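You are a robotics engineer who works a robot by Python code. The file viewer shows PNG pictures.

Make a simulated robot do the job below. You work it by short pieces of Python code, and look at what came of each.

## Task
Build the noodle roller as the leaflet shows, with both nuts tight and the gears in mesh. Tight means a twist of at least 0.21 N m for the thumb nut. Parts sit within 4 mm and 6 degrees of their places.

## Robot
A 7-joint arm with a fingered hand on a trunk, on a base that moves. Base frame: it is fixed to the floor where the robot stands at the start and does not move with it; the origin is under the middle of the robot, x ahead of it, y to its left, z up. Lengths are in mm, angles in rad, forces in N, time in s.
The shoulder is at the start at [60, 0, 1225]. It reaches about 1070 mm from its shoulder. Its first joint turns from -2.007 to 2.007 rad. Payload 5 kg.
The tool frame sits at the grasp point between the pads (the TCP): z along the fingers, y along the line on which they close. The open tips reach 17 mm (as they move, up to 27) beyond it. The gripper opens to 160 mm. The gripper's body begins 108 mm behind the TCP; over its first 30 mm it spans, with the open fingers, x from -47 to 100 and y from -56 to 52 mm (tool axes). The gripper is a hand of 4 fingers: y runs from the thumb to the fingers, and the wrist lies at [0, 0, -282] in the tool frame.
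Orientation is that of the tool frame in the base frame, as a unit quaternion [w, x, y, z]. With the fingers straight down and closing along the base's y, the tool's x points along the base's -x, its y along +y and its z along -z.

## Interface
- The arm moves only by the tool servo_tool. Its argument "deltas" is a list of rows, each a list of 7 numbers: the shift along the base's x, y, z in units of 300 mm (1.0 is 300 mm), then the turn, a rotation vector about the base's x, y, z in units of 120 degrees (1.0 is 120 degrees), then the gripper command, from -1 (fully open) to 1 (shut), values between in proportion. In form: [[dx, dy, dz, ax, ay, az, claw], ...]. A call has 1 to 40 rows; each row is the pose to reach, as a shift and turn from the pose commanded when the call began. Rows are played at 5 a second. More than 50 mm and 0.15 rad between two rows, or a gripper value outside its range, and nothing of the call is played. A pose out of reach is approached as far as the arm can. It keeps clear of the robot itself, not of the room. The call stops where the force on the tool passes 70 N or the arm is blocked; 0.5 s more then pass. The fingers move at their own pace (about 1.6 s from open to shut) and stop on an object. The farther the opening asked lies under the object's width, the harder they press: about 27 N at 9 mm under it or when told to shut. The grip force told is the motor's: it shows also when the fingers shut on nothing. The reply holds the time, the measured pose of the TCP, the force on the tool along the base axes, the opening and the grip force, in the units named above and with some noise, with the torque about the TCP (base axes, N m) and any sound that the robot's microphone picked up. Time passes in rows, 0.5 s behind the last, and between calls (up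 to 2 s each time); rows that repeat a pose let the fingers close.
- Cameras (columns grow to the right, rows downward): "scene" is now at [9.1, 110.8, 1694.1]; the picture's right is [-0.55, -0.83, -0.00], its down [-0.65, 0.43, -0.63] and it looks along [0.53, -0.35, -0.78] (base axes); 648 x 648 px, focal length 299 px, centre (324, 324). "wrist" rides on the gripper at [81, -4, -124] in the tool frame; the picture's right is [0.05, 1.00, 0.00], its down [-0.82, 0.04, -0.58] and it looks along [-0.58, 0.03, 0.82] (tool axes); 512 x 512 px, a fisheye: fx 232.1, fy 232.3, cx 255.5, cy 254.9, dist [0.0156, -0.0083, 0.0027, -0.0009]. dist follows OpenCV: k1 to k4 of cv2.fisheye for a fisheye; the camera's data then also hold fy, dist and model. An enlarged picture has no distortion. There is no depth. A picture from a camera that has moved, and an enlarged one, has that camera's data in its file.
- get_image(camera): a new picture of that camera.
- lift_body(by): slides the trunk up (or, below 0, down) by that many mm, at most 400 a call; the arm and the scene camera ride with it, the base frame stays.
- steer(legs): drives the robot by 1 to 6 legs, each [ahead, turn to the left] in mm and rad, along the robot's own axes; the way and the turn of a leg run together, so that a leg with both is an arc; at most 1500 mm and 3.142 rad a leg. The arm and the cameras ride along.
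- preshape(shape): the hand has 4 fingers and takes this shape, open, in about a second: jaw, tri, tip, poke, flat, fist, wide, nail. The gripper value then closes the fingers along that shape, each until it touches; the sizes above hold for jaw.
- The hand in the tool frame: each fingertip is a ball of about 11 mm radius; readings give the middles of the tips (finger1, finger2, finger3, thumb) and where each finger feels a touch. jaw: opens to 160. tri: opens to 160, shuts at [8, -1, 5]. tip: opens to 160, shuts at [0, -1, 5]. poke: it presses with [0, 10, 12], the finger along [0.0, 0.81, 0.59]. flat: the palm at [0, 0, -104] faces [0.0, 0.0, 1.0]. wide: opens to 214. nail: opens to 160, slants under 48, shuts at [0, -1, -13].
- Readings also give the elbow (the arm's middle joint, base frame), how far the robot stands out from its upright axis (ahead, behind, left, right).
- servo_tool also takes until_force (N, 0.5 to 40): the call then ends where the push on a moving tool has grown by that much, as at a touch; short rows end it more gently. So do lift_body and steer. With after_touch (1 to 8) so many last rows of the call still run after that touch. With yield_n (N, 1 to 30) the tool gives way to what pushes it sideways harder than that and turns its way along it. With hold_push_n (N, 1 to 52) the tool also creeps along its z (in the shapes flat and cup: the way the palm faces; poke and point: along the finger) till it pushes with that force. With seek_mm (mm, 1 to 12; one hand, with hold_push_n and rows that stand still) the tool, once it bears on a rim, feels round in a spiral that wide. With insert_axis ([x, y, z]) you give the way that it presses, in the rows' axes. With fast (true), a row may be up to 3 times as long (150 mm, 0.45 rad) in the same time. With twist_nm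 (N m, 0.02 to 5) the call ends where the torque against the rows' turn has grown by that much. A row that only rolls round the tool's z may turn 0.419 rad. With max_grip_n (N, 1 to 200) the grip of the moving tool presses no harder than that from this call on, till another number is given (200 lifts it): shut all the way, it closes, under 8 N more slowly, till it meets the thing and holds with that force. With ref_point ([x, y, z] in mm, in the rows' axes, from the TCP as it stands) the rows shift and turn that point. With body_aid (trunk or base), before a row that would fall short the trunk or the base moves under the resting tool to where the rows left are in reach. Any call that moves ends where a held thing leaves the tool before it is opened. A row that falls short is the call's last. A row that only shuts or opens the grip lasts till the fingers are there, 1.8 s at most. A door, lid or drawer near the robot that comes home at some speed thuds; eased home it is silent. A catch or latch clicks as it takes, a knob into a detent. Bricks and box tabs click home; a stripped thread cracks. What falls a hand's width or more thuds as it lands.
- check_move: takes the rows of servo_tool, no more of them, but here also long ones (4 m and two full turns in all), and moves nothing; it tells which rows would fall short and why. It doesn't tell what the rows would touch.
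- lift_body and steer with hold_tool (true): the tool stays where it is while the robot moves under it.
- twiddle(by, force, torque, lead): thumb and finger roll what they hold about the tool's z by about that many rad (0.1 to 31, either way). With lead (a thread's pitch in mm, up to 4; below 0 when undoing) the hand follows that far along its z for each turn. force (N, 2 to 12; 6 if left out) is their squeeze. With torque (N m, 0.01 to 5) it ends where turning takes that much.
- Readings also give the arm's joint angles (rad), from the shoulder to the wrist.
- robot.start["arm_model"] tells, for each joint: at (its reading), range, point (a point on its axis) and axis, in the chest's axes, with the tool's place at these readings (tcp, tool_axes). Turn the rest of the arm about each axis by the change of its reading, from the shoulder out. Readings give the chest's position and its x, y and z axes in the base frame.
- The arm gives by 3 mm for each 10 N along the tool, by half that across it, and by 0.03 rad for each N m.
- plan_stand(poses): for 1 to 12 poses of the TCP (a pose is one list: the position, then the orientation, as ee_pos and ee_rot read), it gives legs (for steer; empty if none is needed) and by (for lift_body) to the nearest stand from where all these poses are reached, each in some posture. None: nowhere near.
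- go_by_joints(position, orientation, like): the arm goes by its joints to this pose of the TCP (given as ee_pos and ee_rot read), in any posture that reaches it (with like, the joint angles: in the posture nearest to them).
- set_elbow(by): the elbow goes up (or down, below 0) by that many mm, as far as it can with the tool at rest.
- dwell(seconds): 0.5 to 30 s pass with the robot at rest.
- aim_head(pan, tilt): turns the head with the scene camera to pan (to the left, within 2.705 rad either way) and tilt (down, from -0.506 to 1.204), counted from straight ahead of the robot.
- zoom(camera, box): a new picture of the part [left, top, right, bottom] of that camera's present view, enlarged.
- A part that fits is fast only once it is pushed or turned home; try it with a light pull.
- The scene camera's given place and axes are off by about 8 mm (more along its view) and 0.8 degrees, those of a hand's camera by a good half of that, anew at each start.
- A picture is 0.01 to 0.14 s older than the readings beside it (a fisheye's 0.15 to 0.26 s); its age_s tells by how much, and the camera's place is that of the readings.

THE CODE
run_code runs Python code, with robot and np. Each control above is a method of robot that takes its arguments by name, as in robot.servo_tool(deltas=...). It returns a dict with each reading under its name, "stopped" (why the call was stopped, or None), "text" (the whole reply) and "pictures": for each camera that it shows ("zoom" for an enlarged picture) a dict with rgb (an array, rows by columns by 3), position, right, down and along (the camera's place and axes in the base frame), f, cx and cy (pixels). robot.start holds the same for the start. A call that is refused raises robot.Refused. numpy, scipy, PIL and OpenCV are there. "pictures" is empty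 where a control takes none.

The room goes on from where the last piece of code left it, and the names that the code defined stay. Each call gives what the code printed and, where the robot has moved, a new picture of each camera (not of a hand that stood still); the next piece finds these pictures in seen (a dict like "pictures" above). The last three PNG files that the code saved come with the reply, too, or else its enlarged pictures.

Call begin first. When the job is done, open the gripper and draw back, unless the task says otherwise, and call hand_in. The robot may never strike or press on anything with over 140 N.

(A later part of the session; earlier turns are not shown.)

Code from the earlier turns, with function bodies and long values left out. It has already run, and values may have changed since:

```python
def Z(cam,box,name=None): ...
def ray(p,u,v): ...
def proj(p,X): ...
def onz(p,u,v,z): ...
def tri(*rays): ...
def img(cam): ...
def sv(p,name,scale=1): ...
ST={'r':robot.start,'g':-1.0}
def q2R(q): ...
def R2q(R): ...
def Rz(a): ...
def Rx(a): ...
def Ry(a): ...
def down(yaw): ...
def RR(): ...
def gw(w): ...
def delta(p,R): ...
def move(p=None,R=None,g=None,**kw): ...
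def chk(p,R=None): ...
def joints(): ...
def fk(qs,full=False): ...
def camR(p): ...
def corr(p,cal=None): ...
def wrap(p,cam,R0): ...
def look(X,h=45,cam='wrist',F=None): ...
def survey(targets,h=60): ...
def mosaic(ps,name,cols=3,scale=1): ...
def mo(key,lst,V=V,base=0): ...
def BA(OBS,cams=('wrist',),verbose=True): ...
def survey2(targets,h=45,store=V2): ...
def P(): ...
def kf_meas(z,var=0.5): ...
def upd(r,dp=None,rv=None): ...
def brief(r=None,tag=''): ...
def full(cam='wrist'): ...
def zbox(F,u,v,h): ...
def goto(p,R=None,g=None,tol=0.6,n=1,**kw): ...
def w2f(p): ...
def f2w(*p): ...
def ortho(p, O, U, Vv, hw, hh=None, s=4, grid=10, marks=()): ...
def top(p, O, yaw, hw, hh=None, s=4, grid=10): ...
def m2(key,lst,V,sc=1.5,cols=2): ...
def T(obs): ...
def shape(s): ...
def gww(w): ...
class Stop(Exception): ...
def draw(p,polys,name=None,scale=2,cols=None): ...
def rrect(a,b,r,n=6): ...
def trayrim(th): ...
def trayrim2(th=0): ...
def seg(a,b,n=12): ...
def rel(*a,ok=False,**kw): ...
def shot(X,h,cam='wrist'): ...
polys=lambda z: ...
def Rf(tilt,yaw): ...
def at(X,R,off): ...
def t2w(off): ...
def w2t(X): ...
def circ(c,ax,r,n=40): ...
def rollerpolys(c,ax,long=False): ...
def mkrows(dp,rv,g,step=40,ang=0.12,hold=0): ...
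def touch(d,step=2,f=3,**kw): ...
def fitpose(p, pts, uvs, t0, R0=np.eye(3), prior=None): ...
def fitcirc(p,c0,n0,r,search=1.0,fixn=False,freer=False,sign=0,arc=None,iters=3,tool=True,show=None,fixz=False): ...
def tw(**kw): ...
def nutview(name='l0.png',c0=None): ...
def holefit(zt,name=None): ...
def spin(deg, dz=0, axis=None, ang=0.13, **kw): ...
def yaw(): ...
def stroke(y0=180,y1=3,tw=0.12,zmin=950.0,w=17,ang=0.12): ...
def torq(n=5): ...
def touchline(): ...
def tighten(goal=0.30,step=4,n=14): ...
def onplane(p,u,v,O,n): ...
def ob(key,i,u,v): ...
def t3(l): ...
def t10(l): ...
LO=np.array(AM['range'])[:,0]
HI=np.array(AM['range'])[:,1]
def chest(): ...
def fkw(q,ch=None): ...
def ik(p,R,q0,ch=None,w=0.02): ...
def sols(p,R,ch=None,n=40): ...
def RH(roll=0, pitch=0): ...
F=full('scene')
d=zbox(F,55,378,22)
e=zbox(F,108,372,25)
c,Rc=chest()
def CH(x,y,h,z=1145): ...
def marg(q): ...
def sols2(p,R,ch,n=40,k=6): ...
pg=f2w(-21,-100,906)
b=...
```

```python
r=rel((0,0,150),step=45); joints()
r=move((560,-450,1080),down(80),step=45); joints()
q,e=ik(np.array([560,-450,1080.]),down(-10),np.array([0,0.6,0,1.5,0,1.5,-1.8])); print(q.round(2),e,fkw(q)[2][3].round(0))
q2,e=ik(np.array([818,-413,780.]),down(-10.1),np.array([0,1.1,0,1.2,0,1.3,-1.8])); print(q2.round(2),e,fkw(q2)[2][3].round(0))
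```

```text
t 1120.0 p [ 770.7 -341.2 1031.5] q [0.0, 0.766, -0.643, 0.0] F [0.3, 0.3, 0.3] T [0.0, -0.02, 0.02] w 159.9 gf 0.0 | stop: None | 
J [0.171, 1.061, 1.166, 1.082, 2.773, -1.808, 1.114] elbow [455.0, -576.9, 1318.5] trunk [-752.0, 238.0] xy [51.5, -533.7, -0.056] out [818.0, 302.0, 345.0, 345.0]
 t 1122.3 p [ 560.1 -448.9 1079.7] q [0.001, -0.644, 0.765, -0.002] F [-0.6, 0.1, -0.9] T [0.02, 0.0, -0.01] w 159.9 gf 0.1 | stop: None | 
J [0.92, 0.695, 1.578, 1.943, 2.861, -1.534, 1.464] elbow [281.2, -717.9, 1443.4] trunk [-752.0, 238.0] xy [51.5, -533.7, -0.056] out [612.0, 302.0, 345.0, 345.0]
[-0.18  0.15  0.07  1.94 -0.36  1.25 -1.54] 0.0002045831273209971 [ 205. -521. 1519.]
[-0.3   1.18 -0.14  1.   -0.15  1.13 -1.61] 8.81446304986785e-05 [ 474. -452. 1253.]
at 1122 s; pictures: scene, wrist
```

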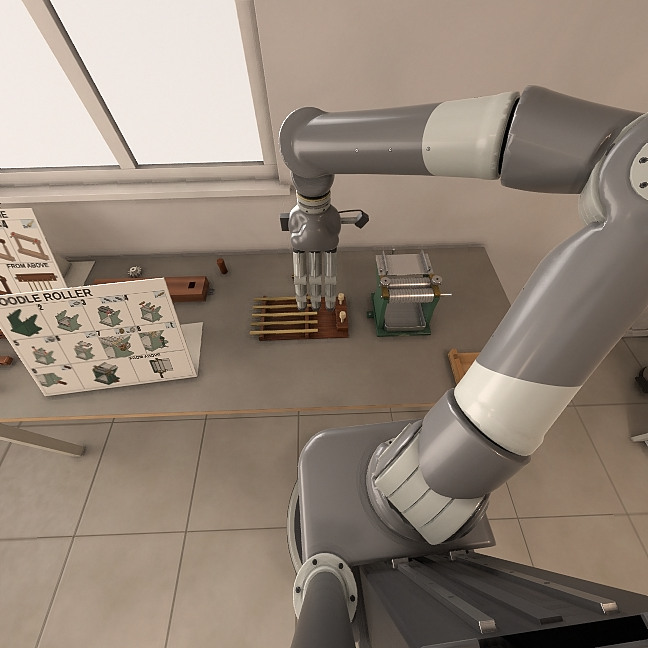

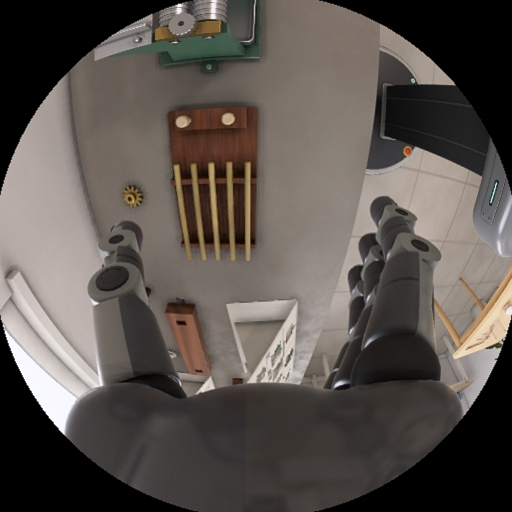

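```python
tgt=np.array([540,-500,1110.])
q,e=ik(tgt,down(-10),np.array([0,0.3,0,1.9,0,1.2,-1.8])); print(q.round(2),e)
try:
    r=robot.go_by_joints(position=[float(x) for x in tgt],orientation=[float(x) for x in R2q(down(-10))],like=[float(x) for x in q]); upd(r); brief(r); joints()
except robot.Refused as ex_: print('refused',ex_)
```

```text
[-0.09  0.05  0.06  1.97 -0.37  1.32 -1.68] 9.363446168340749e-05
 t 1130.5 p [ 540.4 -499.6 1109.2] q [0.0, 0.088, 0.996, 0.002] F [0.1, -0.4, -0.2] T [-0.02, 0.01, 0.0] w 159.9 gf 0.1 | stop: None | 
J [0.019, 0.054, 0.162, 1.969, -0.377, 1.323, -1.677] elbow [168.9, -533.8, 1528.0] trunk [-752.0, 238.0] xy [51.5, -533.7, -0.056] out [541.0, 302.0, 345.0, 345.0]
at 1131 s; pictures: scene, wrist
```

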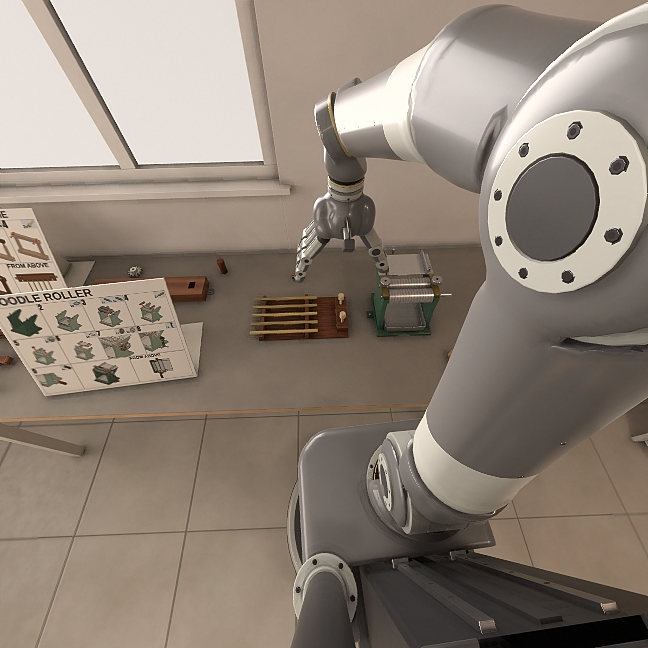

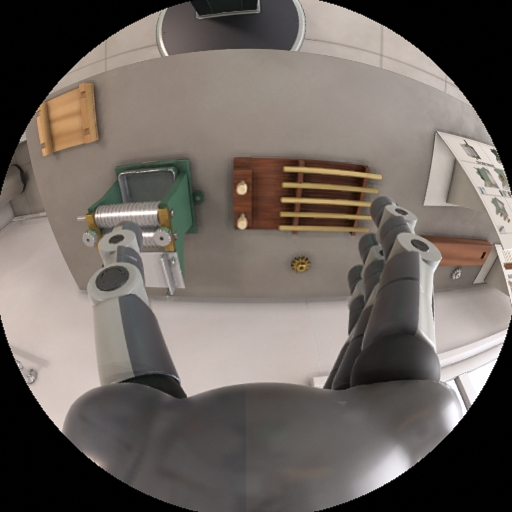

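```python
BG=np.array([818.3,-413.0,799.2])
r=move((780,-430,960),down(-10.1),step=45); joints()
shape('nail')
r=rel(g=gw(54),hold=3); print(r['fingertips'])
r=goto(at([BG[0],BG[1],840],down(-10.1),[0,-1,0]),down(-10.1),step=30); joints()
pA=shot(BG,55)
c,n=fitcirc(pA,BG,[0,0,1],11,search=2,fixn=True,tool=False,fixz=True,show='g.png')
im=top(pA,[BG[0],BG[1],789.7],-10.1,35,35,10,10); sv(im,'top.png')
```

```text
t 1133.0 p [ 779.  -429.4  961.1] q [0.0, 0.088, 0.996, -0.001] F [0.4, 0.6, 0.5] T [-0.01, 0.01, 0.0] w 159.9 gf 0.1 | stop: None | 
J [-0.175, 0.806, 0.073, 1.229, -0.428, 1.306, -1.564] elbow [415.5, -496.8, 1383.2] trunk [-752.0, 238.0] xy [51.5, -533.7, -0.056] out [774.0, 302.0, 345.0, 345.0]
 t 1136.8 p [ 779.  -428.8  960.9] q [0.001, 0.088, 0.996, -0.001] F [-0.3, -0.4, -0.3] T [-0.02, -0.01, 0.0] w 54.8 gf 0.0 | stop: None | mean force: [-0.08, -0.01, -0.06]
[[30.2, 124.4, -14.8], [0.3, 37.2, -7.1], [-30.1, 124.0, -14.7], [-0.6, -38.5, -9.7]]
 t 1139.1 p [ 819.3 -411.9  840.2] q [-0.001, 0.084, 0.996, 0.002] F [0.1, 0.6, -1.0] T [-0.02, 0.02, -0.03] w 54.8 gf 0.1 | stop: None | 
J [-0.19, 1.091, 0.082, 1.012, -0.417, 1.223, -1.529] elbow [469.9, -481.7, 1286.8] trunk [-752.0, 238.0] xy [51.5, -533.7, -0.056] out [817.0, 302.0, 345.0, 345.0]
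c [ 817.56 -414.24  799.2 ] n [ 0. -0.  1.] r 11.0 med res 0.299
at 1140 s; pictures: scene, wrist, g.png, top.png
```

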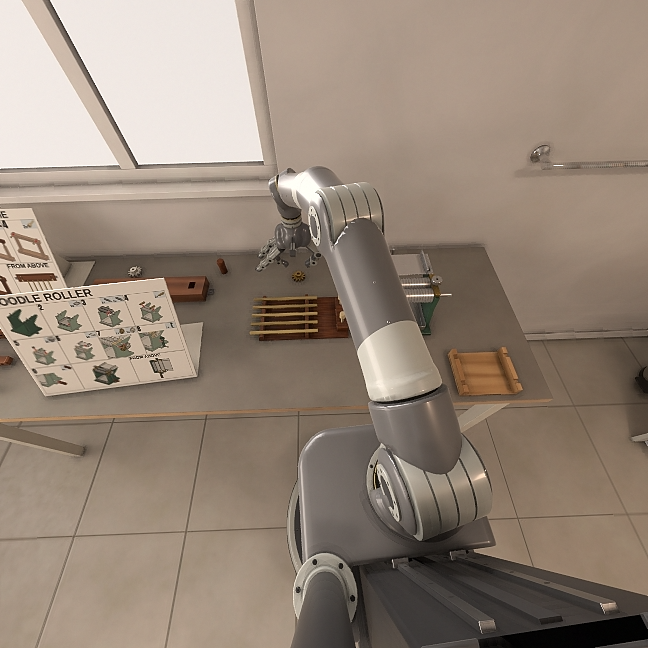

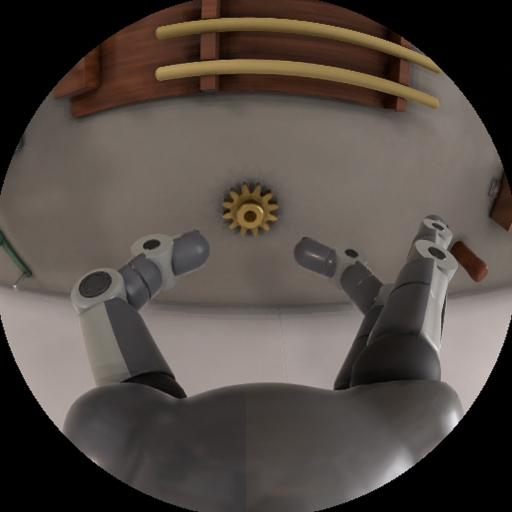

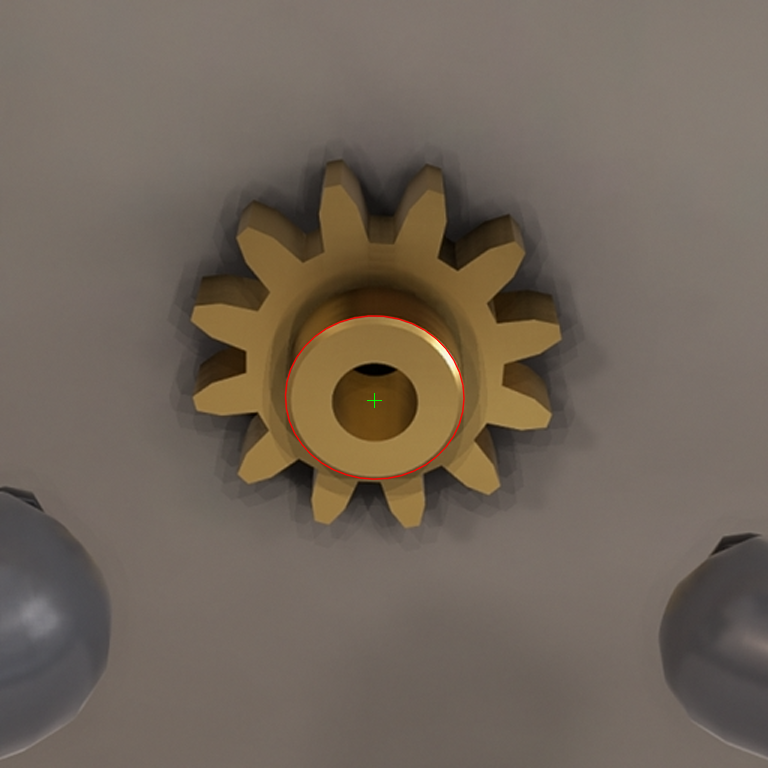

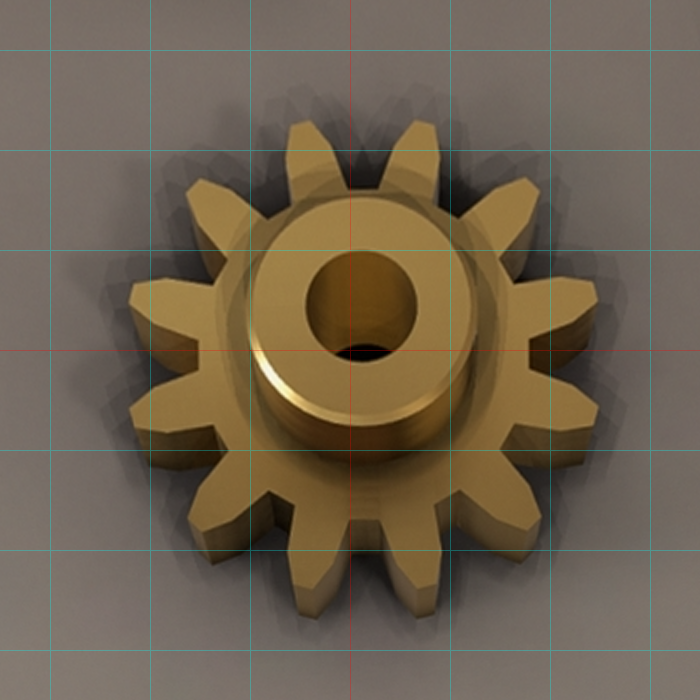

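```python
BG=np.array([817.6,-414.3,799.2])
for w in (44,49):
    r=rel(g=gw(w),hold=4,q=True); print(w,r['grip_width'],r['fingertips'])
    p=shot(t2w([0,0,-5]),75); sv(p,f'w{w}.png')
```

```text
44 41.7 [[30.0, 124.7, -14.6], [-0.1, 31.6, -11.6], [-29.6, 125.3, -15.1], [0.3, -35.4, -13.8]]
49 49.4 [[30.0, 124.7, -14.6], [-0.2, 35.4, -10.9], [-29.6, 125.3, -15.1], [-0.4, -35.9, -12.6]]
at 1144 s; pictures: scene, wrist, w44.png, w49.png
```

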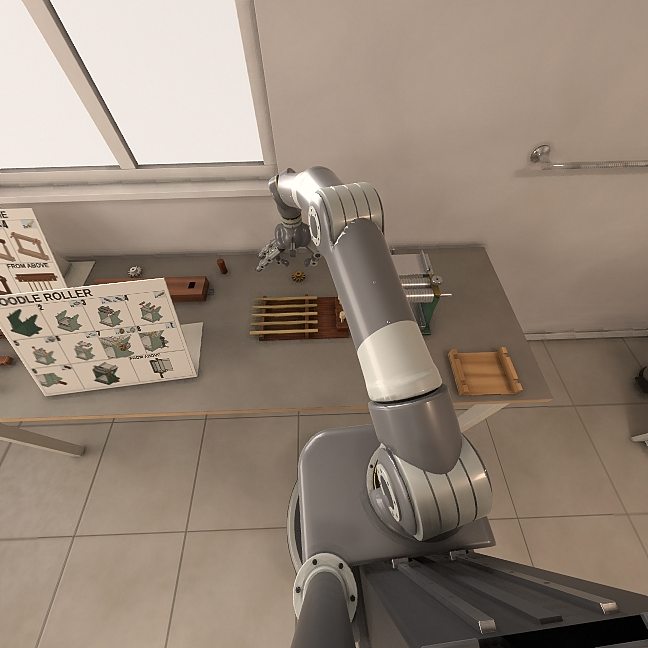

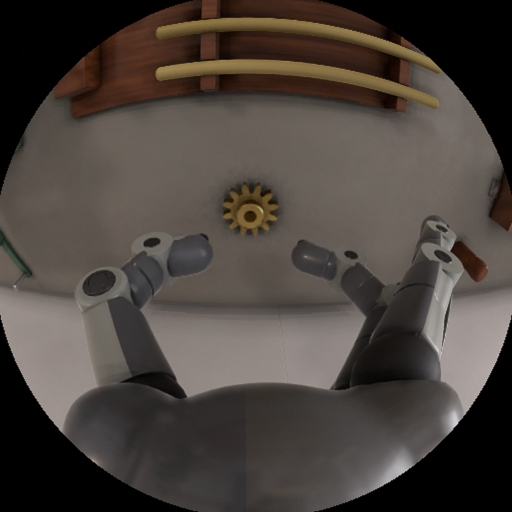

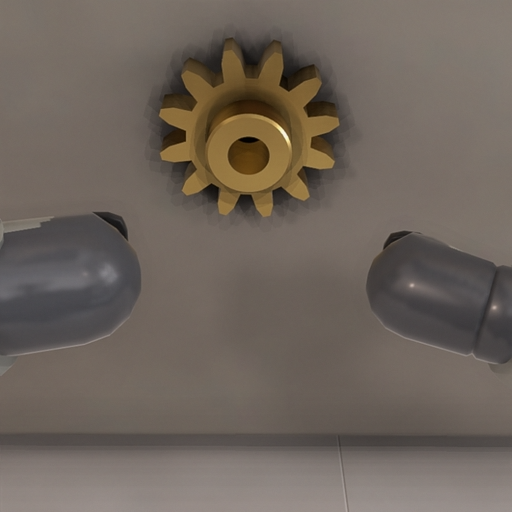

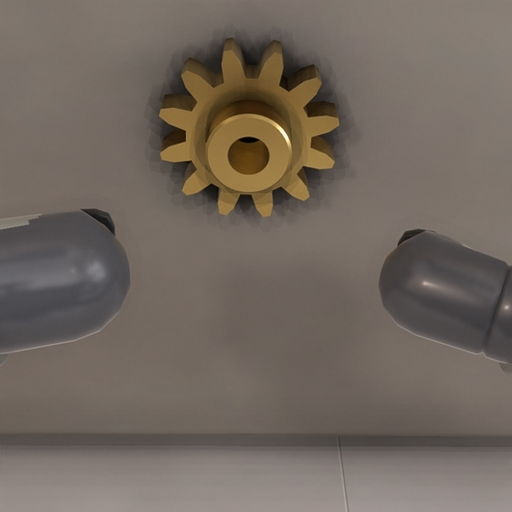

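```python
r=rel(g=gw(54),hold=3,q=True); r=rel(g=gw(50),hold=3,q=True); print(r['grip_width'],r['fingertips'])
RG=down(-10.1)
r=goto(at([BG[0],BG[1],797],RG,[0,-1,0]),RG,step=15)
p=shot(t2w([0,0,-5]),75); sv(p,'a.png')
c,n=fitcirc(p,w2t(BG),[0,0,1],11,search=1.5,fixn=True,fixz=True); print(ST['r']['fingertips'])
```

```text
49.8 [[29.9, 123.4, -14.1], [-0.2, 35.1, -10.0], [-29.4, 122.9, -12.6], [0.1, -37.2, -12.4]]
 t 1147.9 p [ 817.7 -413.1  797.1] q [0.002, 0.09, 0.996, 0.002] F [-0.5, 1.1, -0.2] T [0.03, 0.01, -0.02] w 49.9 gf 0.0 | stop: None | 
c [ 0.45 -0.64 -2.3 ] n [ 0. -0.  1.] r 11.0 med res 0.136
[[29.9, 123.4, -14.1], [-0.2, 35.1, -10.0], [-30.6, 123.7, -14.2], [0.1, -37.2, -12.4]]
at 1148 s; pictures: scene, wrist, a.png
```

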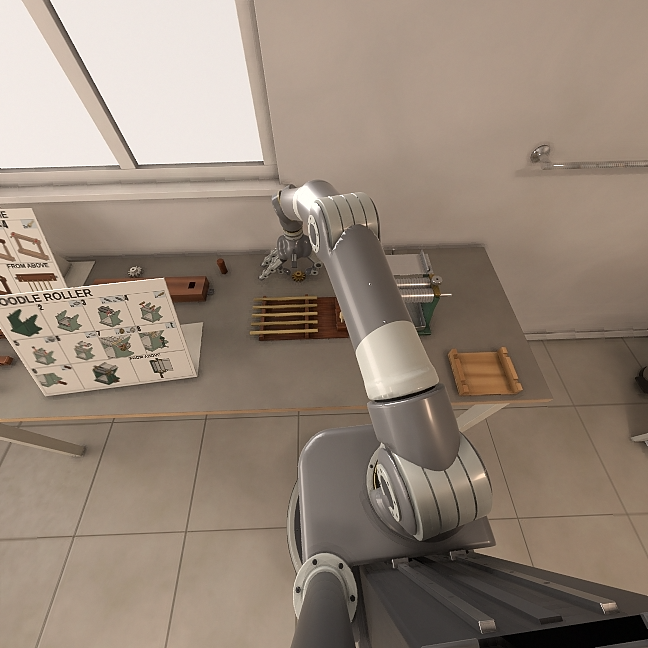

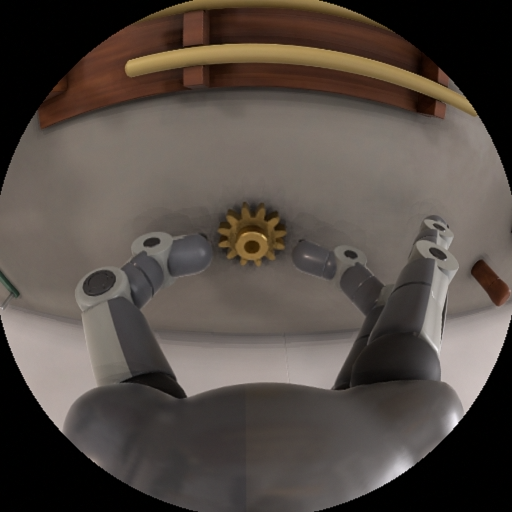

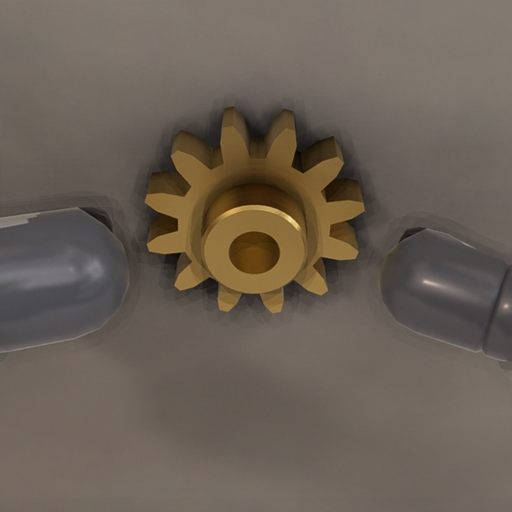

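```python
r=touch((0,0,-22),step=2,f=3)
p=shot(t2w([0,0,-5]),75); sv(p,'a.png'); print(ST['r']['fingertips'],touchline())
```

```text
t 1150.9 p [ 818.9 -410.7  780.1] q [0.002, 0.09, 0.996, 0.002] F [0.5, 1.3, 0.7] T [-0.02, -0.03, -0.02] w 49.6 gf 0.1 | stop: stopped in row 10: the force on the tool changed by as much as was asked; the commanded pose now lies on the row's line, as far along as the tool got | touch: [-, [4.3, 30.3, 1.1], -, -] ; stopped in row 10: the force on the tool changed by as much as was asked; the commanded pose now lies on the row's line, as far along as the tool got
[[29.9, 123.4, -14.1], [-0.4, 35.1, -10.4], [-30.6, 123.7, -14.2], [0.1, -37.2, -12.4]] ['touch: [-, -, -, [6.8, -30.1, 1.0]]']
at 1151 s; pictures: scene, wrist, a.png
```

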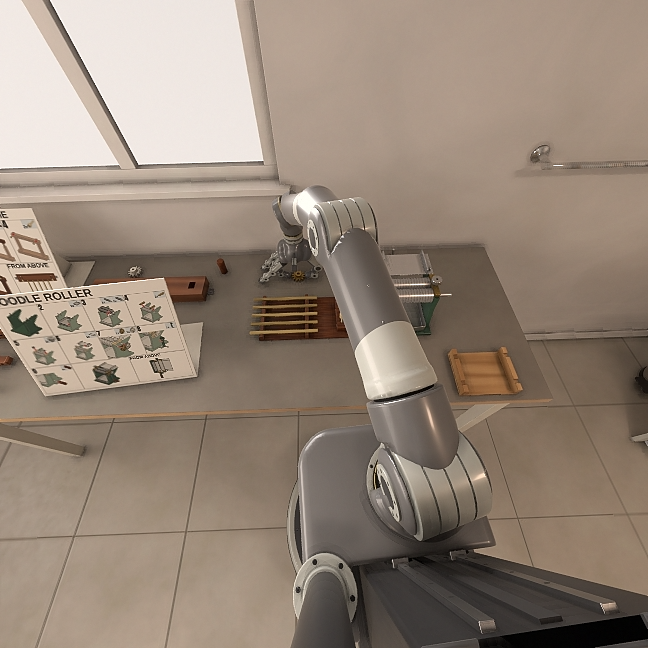

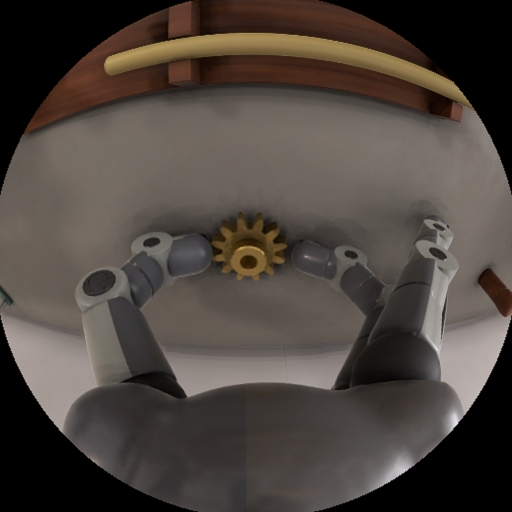

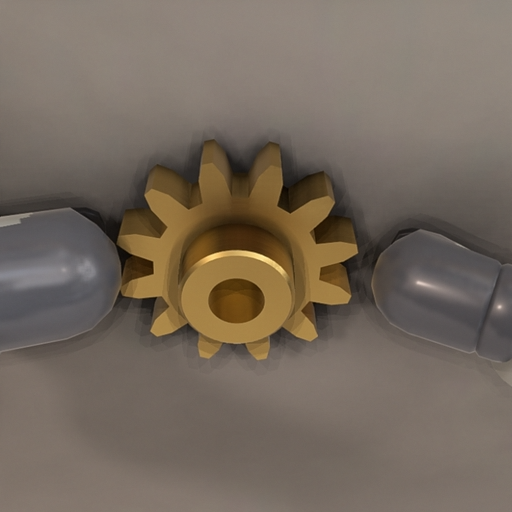

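```python
r=rel(RG@[0,-1.8,0]+[0,0,0.3],step=2,hold=1)
r=rel(g=1.0,hold=8,max_grip_n=10,hold_push_n=3,ok=True); print(r['fingertips'])
p=shot(t2w([0,0,-5]),75); sv(p,'a.png'); print(ST['r']['fingertips'],touchline())
```

```text
t 1152.1 p [ 817.9 -413.8  780.7] q [0.002, 0.09, 0.996, 0.002] F [0.2, -0.1, 0.1] T [0.0, -0.05, 0.03] w 49.5 gf 0.0 | stop: None | 
 t 1155.4 p [ 818.5 -412.7  784.7] q [0.002, 0.09, 0.996, 0.012] F [-0.5, 1.7, 3.8] T [0.49, -0.04, 0.03] w 37.7 gf 10.3 | stop: None | mean force: [0.15, 2.0, 4.66] ; touch: [[30.2, 106.1, 7.3], [-1.8, 23.8, -6.5], [-30.3, 106.1, 8.4], [1.0, -22.8, -4.7]]
[[29.5, 107.0, -1.0], [-0.3, 30.1, -11.7], [-30.0, 107.3, -0.8], [0.3, -30.7, -13.3]]
[[29.5, 107.0, -1.0], [-0.3, 30.1, -11.7], [-29.5, 105.6, -0.9], [0.3, -30.7, -13.3]] ['touch: [[29.6, 106.0, 8.0], [-0.9, 24.0, -6.0], [-29.7, 105.3, 8.5], [1.6, -23.6, -4.6]]']
at 1156 s; pictures: scene, wrist, a.png
```

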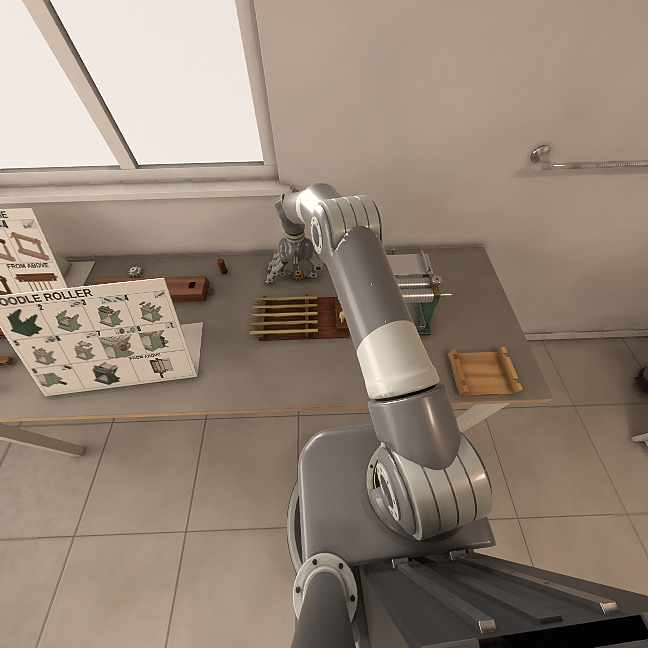

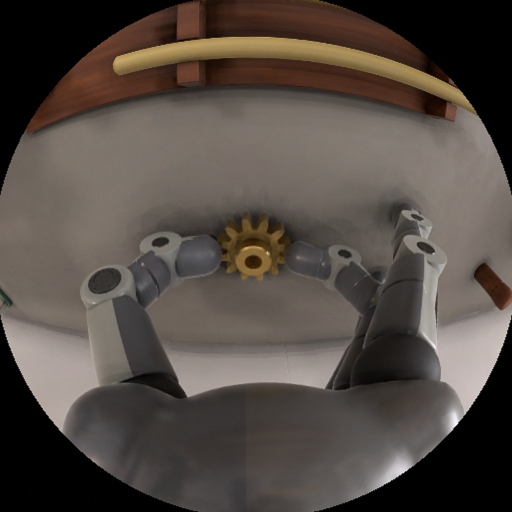

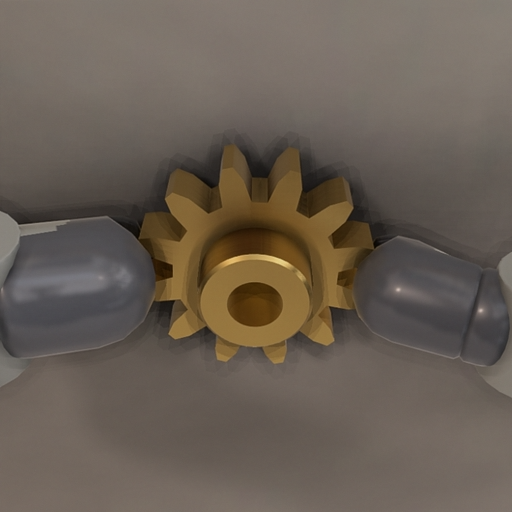

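```python
r=rel(g=gw(51),hold=5,ok=True); print(r['fingertips'])
r=rel((0,0,45),step=10)
for w in (45,40,35,30,20,10,0):
    r=rel(g=gw(w),hold=4,q=True); print(w,r['grip_width'],r['gripper_force'],r['fingertips'])
r=rel(g=gw(50),hold=6,q=True); print(r['grip_width'],r['fingertips'])
p=shot(BG,55); c,n=fitcirc(p,BG,[0,0,1],11,search=2,fixn=True,tool=False,fixz=True)
im=top(p,[c[0],c[1],789.7],-10.1,35,35,10,10); sv(im,'top.png')
```

```text
t 1158.1 p [ 818.8 -414.1  784.3] q [0.0, 0.088, 0.996, 0.004] F [0.0, 0.5, -0.6] T [-0.01, 0.01, 0.01] w 50.6 gf 0.1 | stop: None | mean force: [-0.13, 0.2, 1.44]
[[29.7, 124.5, -15.5], [0.7, 35.7, -10.4], [-29.7, 123.8, -14.9], [0.6, -37.8, -11.1]]
 t 1159.9 p [ 818.6 -414.2  829. ] q [0.0, 0.088, 0.996, 0.004] F [0.6, 0.6, -0.1] T [0.02, -0.01, -0.01] w 50.6 gf 0.0 | stop: None | 
45 46.7 0.1 [[29.7, 124.5, -15.5], [-0.1, 32.6, -11.3], [-29.1, 125.3, -15.4], [0.0, -35.2, -13.9]]
40 40.0 0.1 [[29.7, 124.5, -15.5], [-0.2, 31.1, -12.1], [-30.0, 124.0, -15.1], [0.4, -33.2, -13.9]]
35 33.7 0.0 [[29.7, 124.5, -15.5], [0.1, 27.9, -12.1], [-29.6, 124.6, -15.3], [-0.3, -30.2, -12.5]]
30 29.5 0.1 [[30.8, 118.1, -8.8], [-0.4, 24.9, -12.2], [-30.4, 123.9, -14.0], [0.6, -27.2, -14.0]]
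20 20.2 0.2 [[29.8, 121.0, -11.5], [-0.4, 19.9, -12.3], [-30.7, 125.4, -15.3], [0.9, -22.2, -13.9]]
10 8.7 0.1 [[30.0, 115.8, -7.2], [0.0, 14.9, -10.7], [-30.7, 125.4, -15.3], [0.3, -16.3, -13.6]]
0 0.0 9.9 [[29.4, 104.4, -0.1], [-0.2, 7.3, -12.3], [-30.5, 103.8, 1.1], [0.5, -10.7, -13.6]]
49.4 [[30.1, 125.2, -15.9], [0.1, 35.2, -11.1], [-30.5, 125.0, -14.9], [0.1, -38.3, -13.1]]
c [ 819.45 -412.88  799.2 ] n [ 0. -0.  1.] r 11.0 med res 0.083
at 1174 s; pictures: scene, wrist, top.png
```

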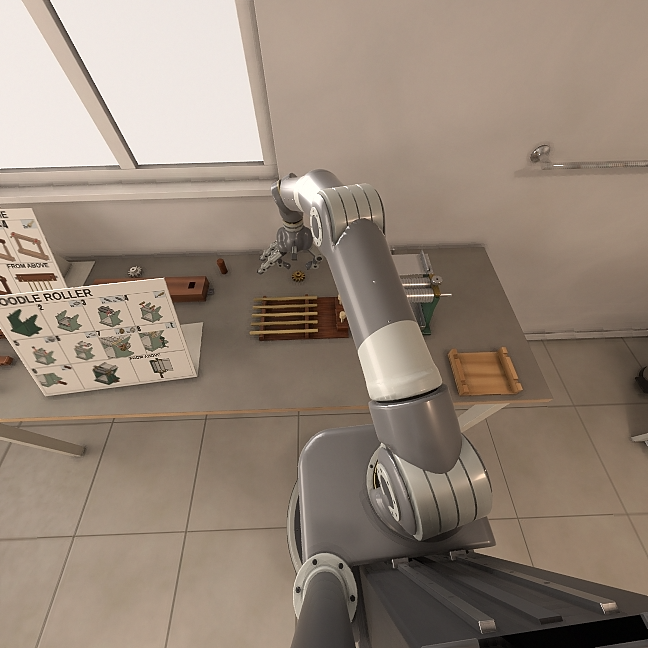

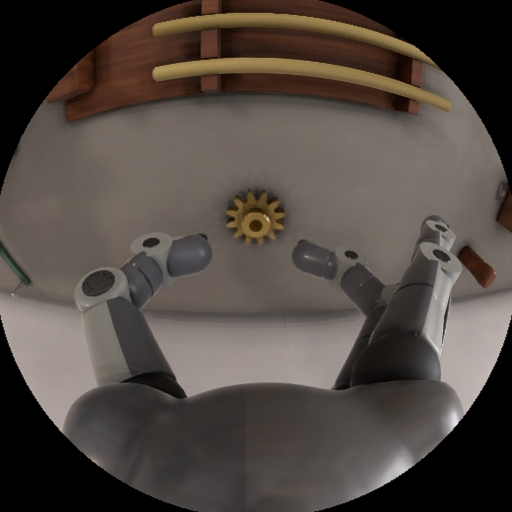

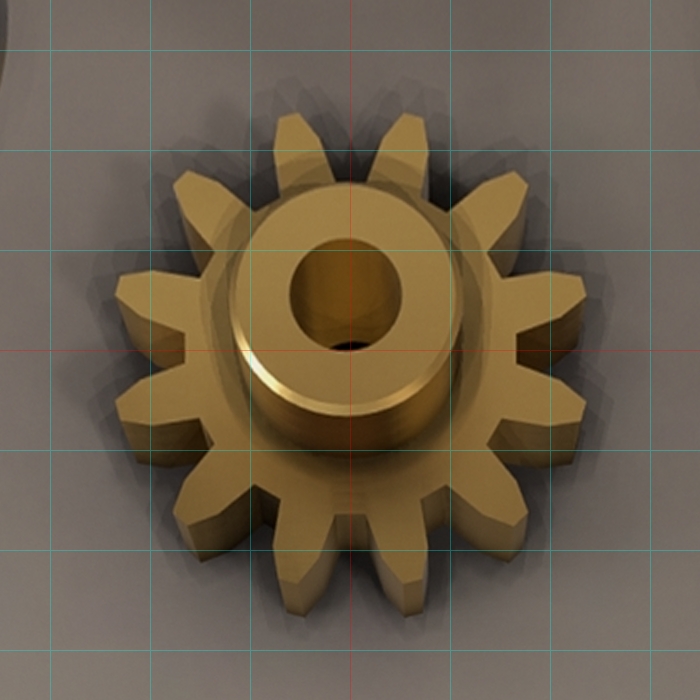

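```python
BG=np.array([819.4,-412.9,799.2])
for f in (2,3,4,6,10,15,25):
    r=rel(g=1.0,hold=12 if f==2 else 5,q=True,max_grip_n=f,ok=True); print(f,r['grip_width'],r['gripper_force'],r['fingertips'])
r=rel(g=gw(50),hold=8,q=True,max_grip_n=10); print(r['grip_width'],r['fingertips'])
```

```text
2 0.2 2.0 [[30.2, 115.9, -8.5], [0.3, 6.5, -11.7], [-29.9, 115.5, -8.3], [-0.1, -12.5, -13.8]]
3 0.2 3.3 [[29.7, 111.1, -3.5], [-0.2, 6.4, -12.1], [-30.2, 110.7, -4.4], [-0.1, -12.5, -13.8]]
4 0.2 3.7 [[29.3, 106.4, -1.4], [-0.2, 6.4, -12.1], [-29.5, 105.2, -1.0], [0.3, -11.9, -13.6]]
6 0.2 5.6 [[30.0, 94.8, 2.8], [-0.2, 6.4, -12.1], [-29.8, 94.9, 4.7], [0.3, -11.9, -13.6]]
10 0.2 10.5 [[30.0, 94.8, 2.8], [-0.3, 6.1, -12.0], [-29.8, 94.9, 4.7], [0.3, -11.9, -13.6]]
15 0.2 14.6 [[30.0, 94.8, 2.8], [-0.3, 6.1, -12.0], [-29.8, 94.9, 4.7], [0.2, -10.7, -14.5]]
25 0.2 24.9 [[30.0, 94.8, 2.8], [-0.3, 6.2, -12.6], [-29.8, 94.9, 4.7], [0.1, -11.6, -15.1]]
49.7 [[29.2, 123.5, -14.9], [-0.1, 34.5, -10.8], [-30.0, 125.2, -14.3], [0.3, -37.7, -11.9]]
at 1189 s; pictures: scene, wrist
```

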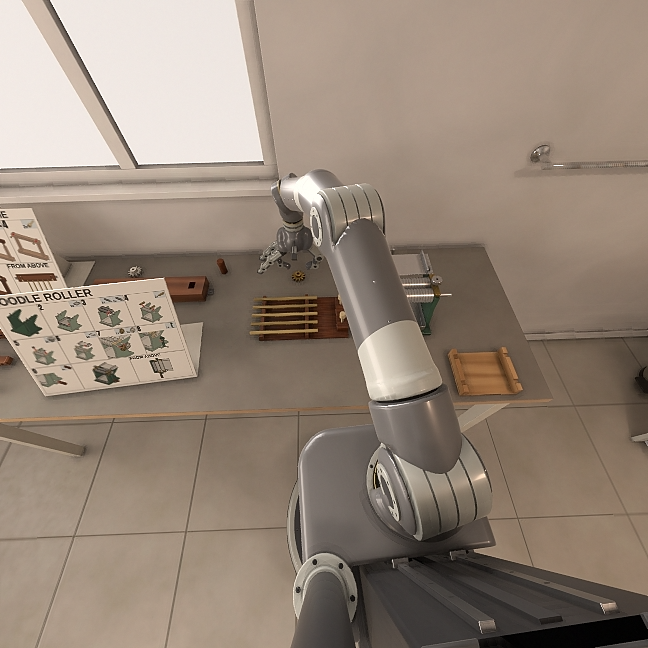

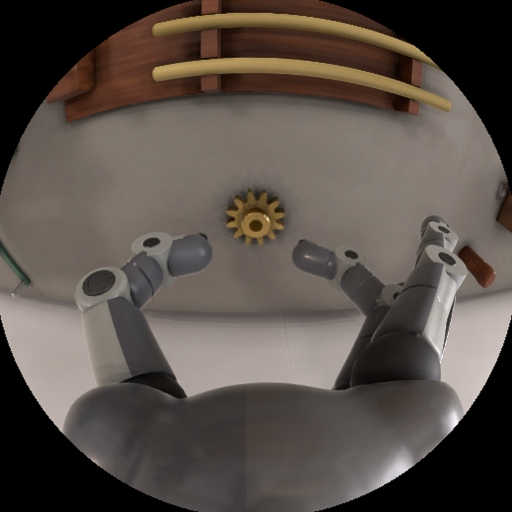

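```python
RG2=RG@Rx(1.0)
print((RG2@[0,35,-10.8]).round(2),(RG2@[0,-37,-12.4]).round(2))
RG2=RG@Rx(-1.0)
print((RG2@[0,35,-10.8]).round(2),(RG2@[0,-37,-12.4]).round(2))
r=goto(at([BG[0],BG[1],792],RG,[0,-1,0]),RG,step=15)
p=shot(t2w([0,0,-5]),75)
c,n=fitcirc(p,w2t(BG),[0,0,1],11,search=1.5,fixn=True,fixz=True); print(ST['r']['fingertips'])
d=RG@[c[0],c[1]+1.2,0]
r=rel(d+[0,0,783-P()[2]],step=3,hold=1)
r=rel((0,0,-3.2),step=1,hold=2)
p=shot(t2w([0,0,-5]),75); sv(p,'a.png');print(ST['r']['fingertips'],touchline())
c,n=fitcirc(p,w2t(BG),[0,0,1],11,search=1.5,fixn=True,fixz=True)
```

```text
[ 6.17 34.64 10.19] [ -6.45 -36.21  13.04]
[ 6.1  34.27 11.41] [ -6.53 -36.63  11.75]
 t 1190.7 p [ 819.6 -411.9  792. ] q [-0.001, 0.089, 0.996, -0.001] F [0.3, 0.5, 0.1] T [0.0, 0.02, -0.03] w 49.7 gf 0.0 | stop: None | 
c [-0.2  -0.87 -7.71] n [ 0. -0.  1.] r 11.0 med res 0.079
[[29.2, 123.5, -14.9], [0.0, 37.0, -9.5], [-30.0, 125.2, -14.3], [0.3, -37.7, -11.9]]
 t 1192.7 p [ 819.3 -411.9  783.1] q [-0.001, 0.089, 0.996, -0.001] F [0.4, 0.4, 0.3] T [-0.01, 0.02, 0.02] w 49.7 gf 0.2 | stop: None | 
 t 1194.2 p [ 819.1 -412.   780.1] q [-0.001, 0.089, 0.996, -0.001] F [-0.2, 0.0, 0.4] T [0.02, -0.04, 0.01] w 49.6 gf 0.0 | stop: None | mean force: [0.12, 0.09, 0.56]
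[[29.2, 123.5, -14.9], [-0.1, 34.6, -9.6], [-30.0, 125.2, -14.3], [0.3, -37.7, -11.9]] []
c [  0.08  -1.05 -18.94] n [0. 0. 1.] r 11.0 med res 0.131
at 1195 s; pictures: scene, wrist, a.png
```

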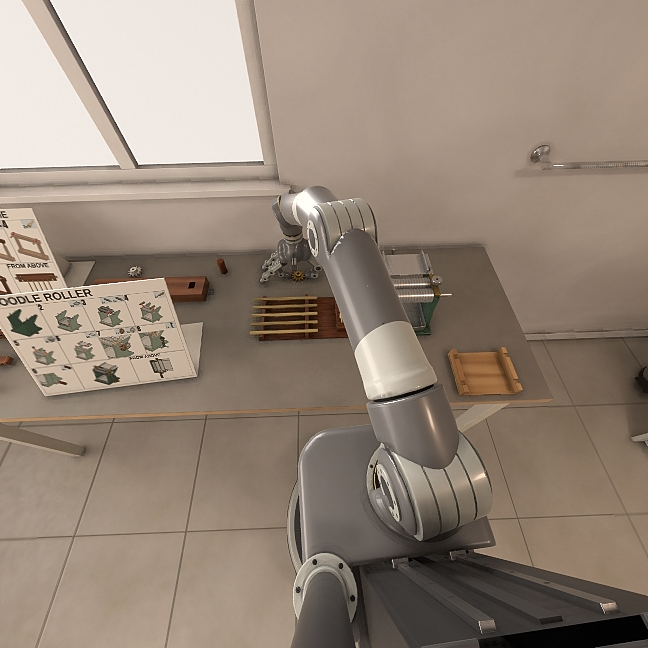

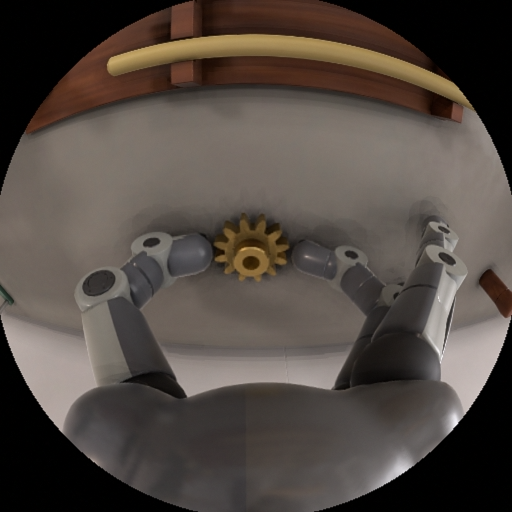

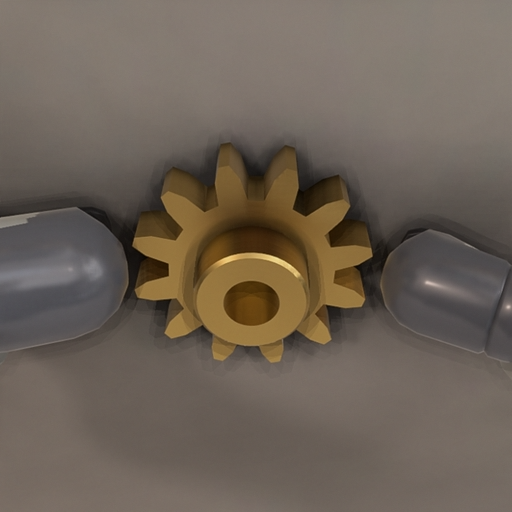

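```python
def rowsz(zs,gs):
    return [[0.0,0.0,float(z/300),0.0,0.0,0.0,float(g)] for z,g in zip(zs,gs)]
zs=[-0.6,-1.2,-1.8,-2.3,-2.6,-2.0,1,5,10,15,18,18,18]
gs=[gw(44),gw(38)]+[gw(30)]*11
r=robot.servo_tool(deltas=rowsz(zs,gs),max_grip_n=9); upd(r,np.array([0,0,18.]),np.zeros(3)); ST['g']=gw(30); brief(r); print(r['fingertips'])
p=shot(t2w([0,0,-5]),75); sv(p,'a.png');print(ST['r']['fingertips'],touchline())
c,n=fitcirc(p,[0,-1,-19.5],[0,0,1],11,search=1.5,show='g.png')
print(torq(4))
```

```text
t 1198.4 p [ 819.3 -411.8  798.1] q [0.0, 0.089, 0.996, -0.001] F [0.3, -0.6, -1.2] T [0.0, 0.0, 0.02] w 38.3 gf 8.9 | stop: None | mean force: [-0.02, 0.11, -0.96] ; touch: [-, [0.2, 23.1, -6.2], -, [-0.6, -24.3, -3.1]]
[[30.0, 93.6, 3.6], [0.1, 30.1, -12.3], [-30.0, 94.6, 4.1], [0.1, -32.4, -14.3]]
[[30.0, 93.6, 3.6], [0.1, 30.1, -12.3], [-29.8, 94.3, 3.7], [0.1, -32.4, -14.3]] ['touch: [-, [-0.9, 22.8, -7.2], -, [0.9, -24.3, -2.7]]']
c [ -3.78  -1.51 -12.61] n [-0.065  0.066  0.996] r 11.0 med res 0.09
(array([ 0.025,  0.005, -0.013]), array([-0.275,  0.05 , -0.925]))
at 1201 s; pictures: scene, wrist, a.png, g.png
```

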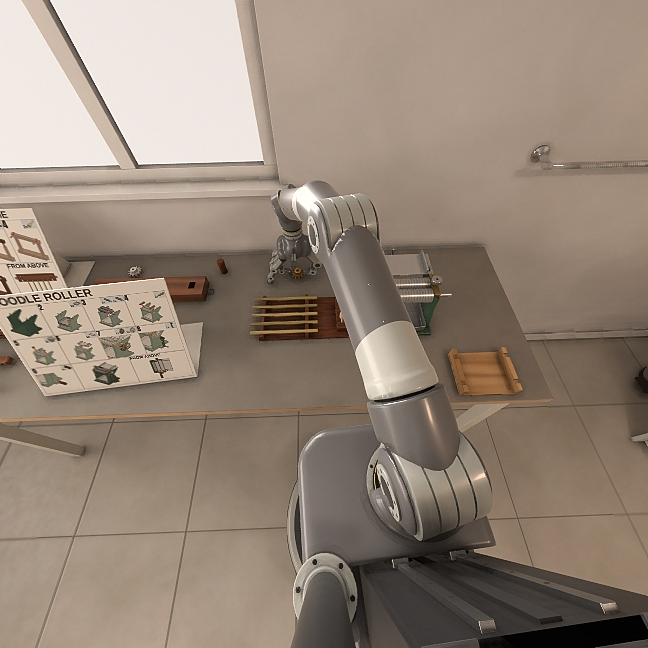

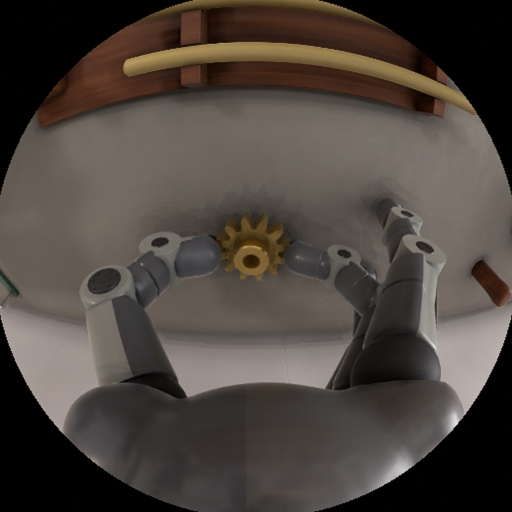

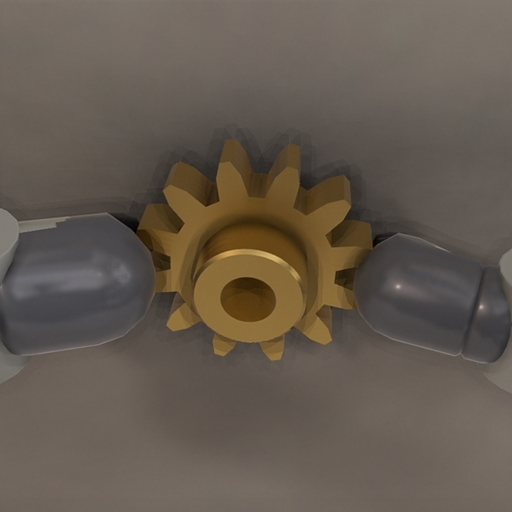

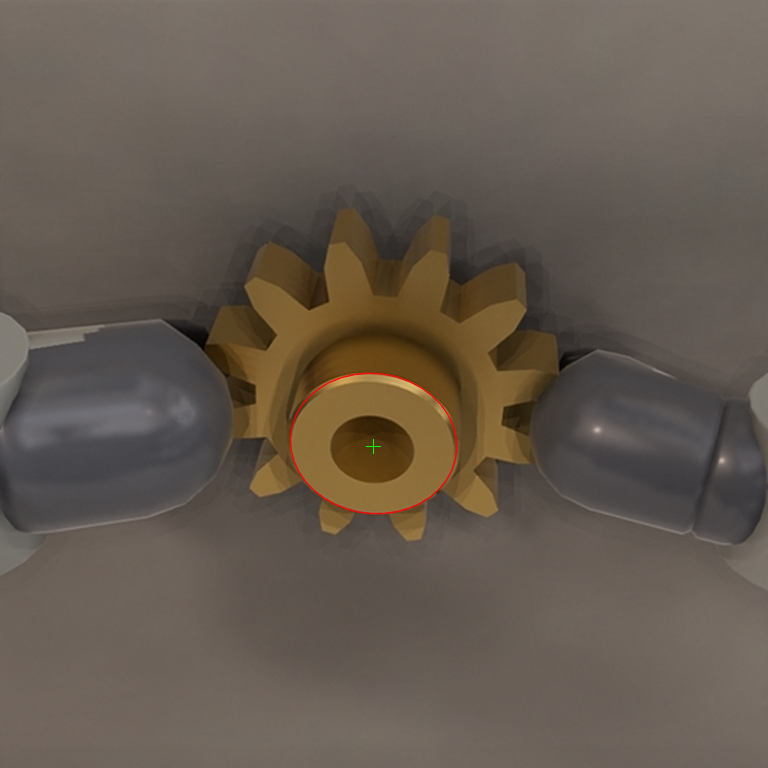

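```python
def gear_outline(par,n=12):
    rt,wt,rm,wm,rr,wr=par
    segs=[]
    for k in range(n):
        Rk=Rz(360/n*k)[:2,:2]
        pts=np.array([[rr,-wr],[rm,-wm],[rt,-wt],[rt,wt],[rm,wm],[rr,wr]])@Rk.T
        nxt=Rz(360/n*(k+1))[:2,:2]@[rr,-wr]
        pts=np.vstack([pts,nxt])
        segs+= [(pts[i],pts[i+1]) for i in range(6)]
    return segs
GP=np.array([24.0,1.0,20.3,2.9,16.5,2.65])
def gear_polys(t,R,par=GP,th=9.7,hub=9.5,rb=5.3):
    # gear frame: z along the tool's z (away from the hub); origin on the inner face
    segs=gear_outline(par); o=np.array([s[0] for s in segs]+[segs[0][0]])
    f=lambda X:(R@X.T).T+t
    return [f(np.c_[o,np.full(len(o),-th)]),f(np.c_[o,np.zeros(len(o))]),f(circ(np.array([0,0,-th-hub]),np.array([0,0,1.]),rb)),f(circ(np.array([0,0,-th-hub+0.7]),np.array([0,0,1.]),11))]
def drawt(p,polys,name,scale=2):
    p=corr(p); return draw(p,[(p['tR']@np.atleast_2d(X).T).T+p['tp'] for X in polys],name,scale)
r=rel((0,0,8),step=4)
pG1=shot(t2w([0,-1,-8]),42)
sv(pG1,'a.png',2)
drawt(pG1,gear_polys(np.array([0,-1,1.5]),Rx(-3.5)@Rz(15)),'g.png')
```

```text
t 1202.0 p [ 819.6 -411.5  806. ] q [0.0, 0.089, 0.996, -0.001] F [0.8, 0.3, -1.4] T [0.02, 0.02, -0.02] w 37.6 gf 8.6 | stop: None | touch: [-, [-1.0, 22.9, -7.7], -, [0.0, -21.9, -2.2]]
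at 1202 s; pictures: scene, wrist, a.png, g.png
```

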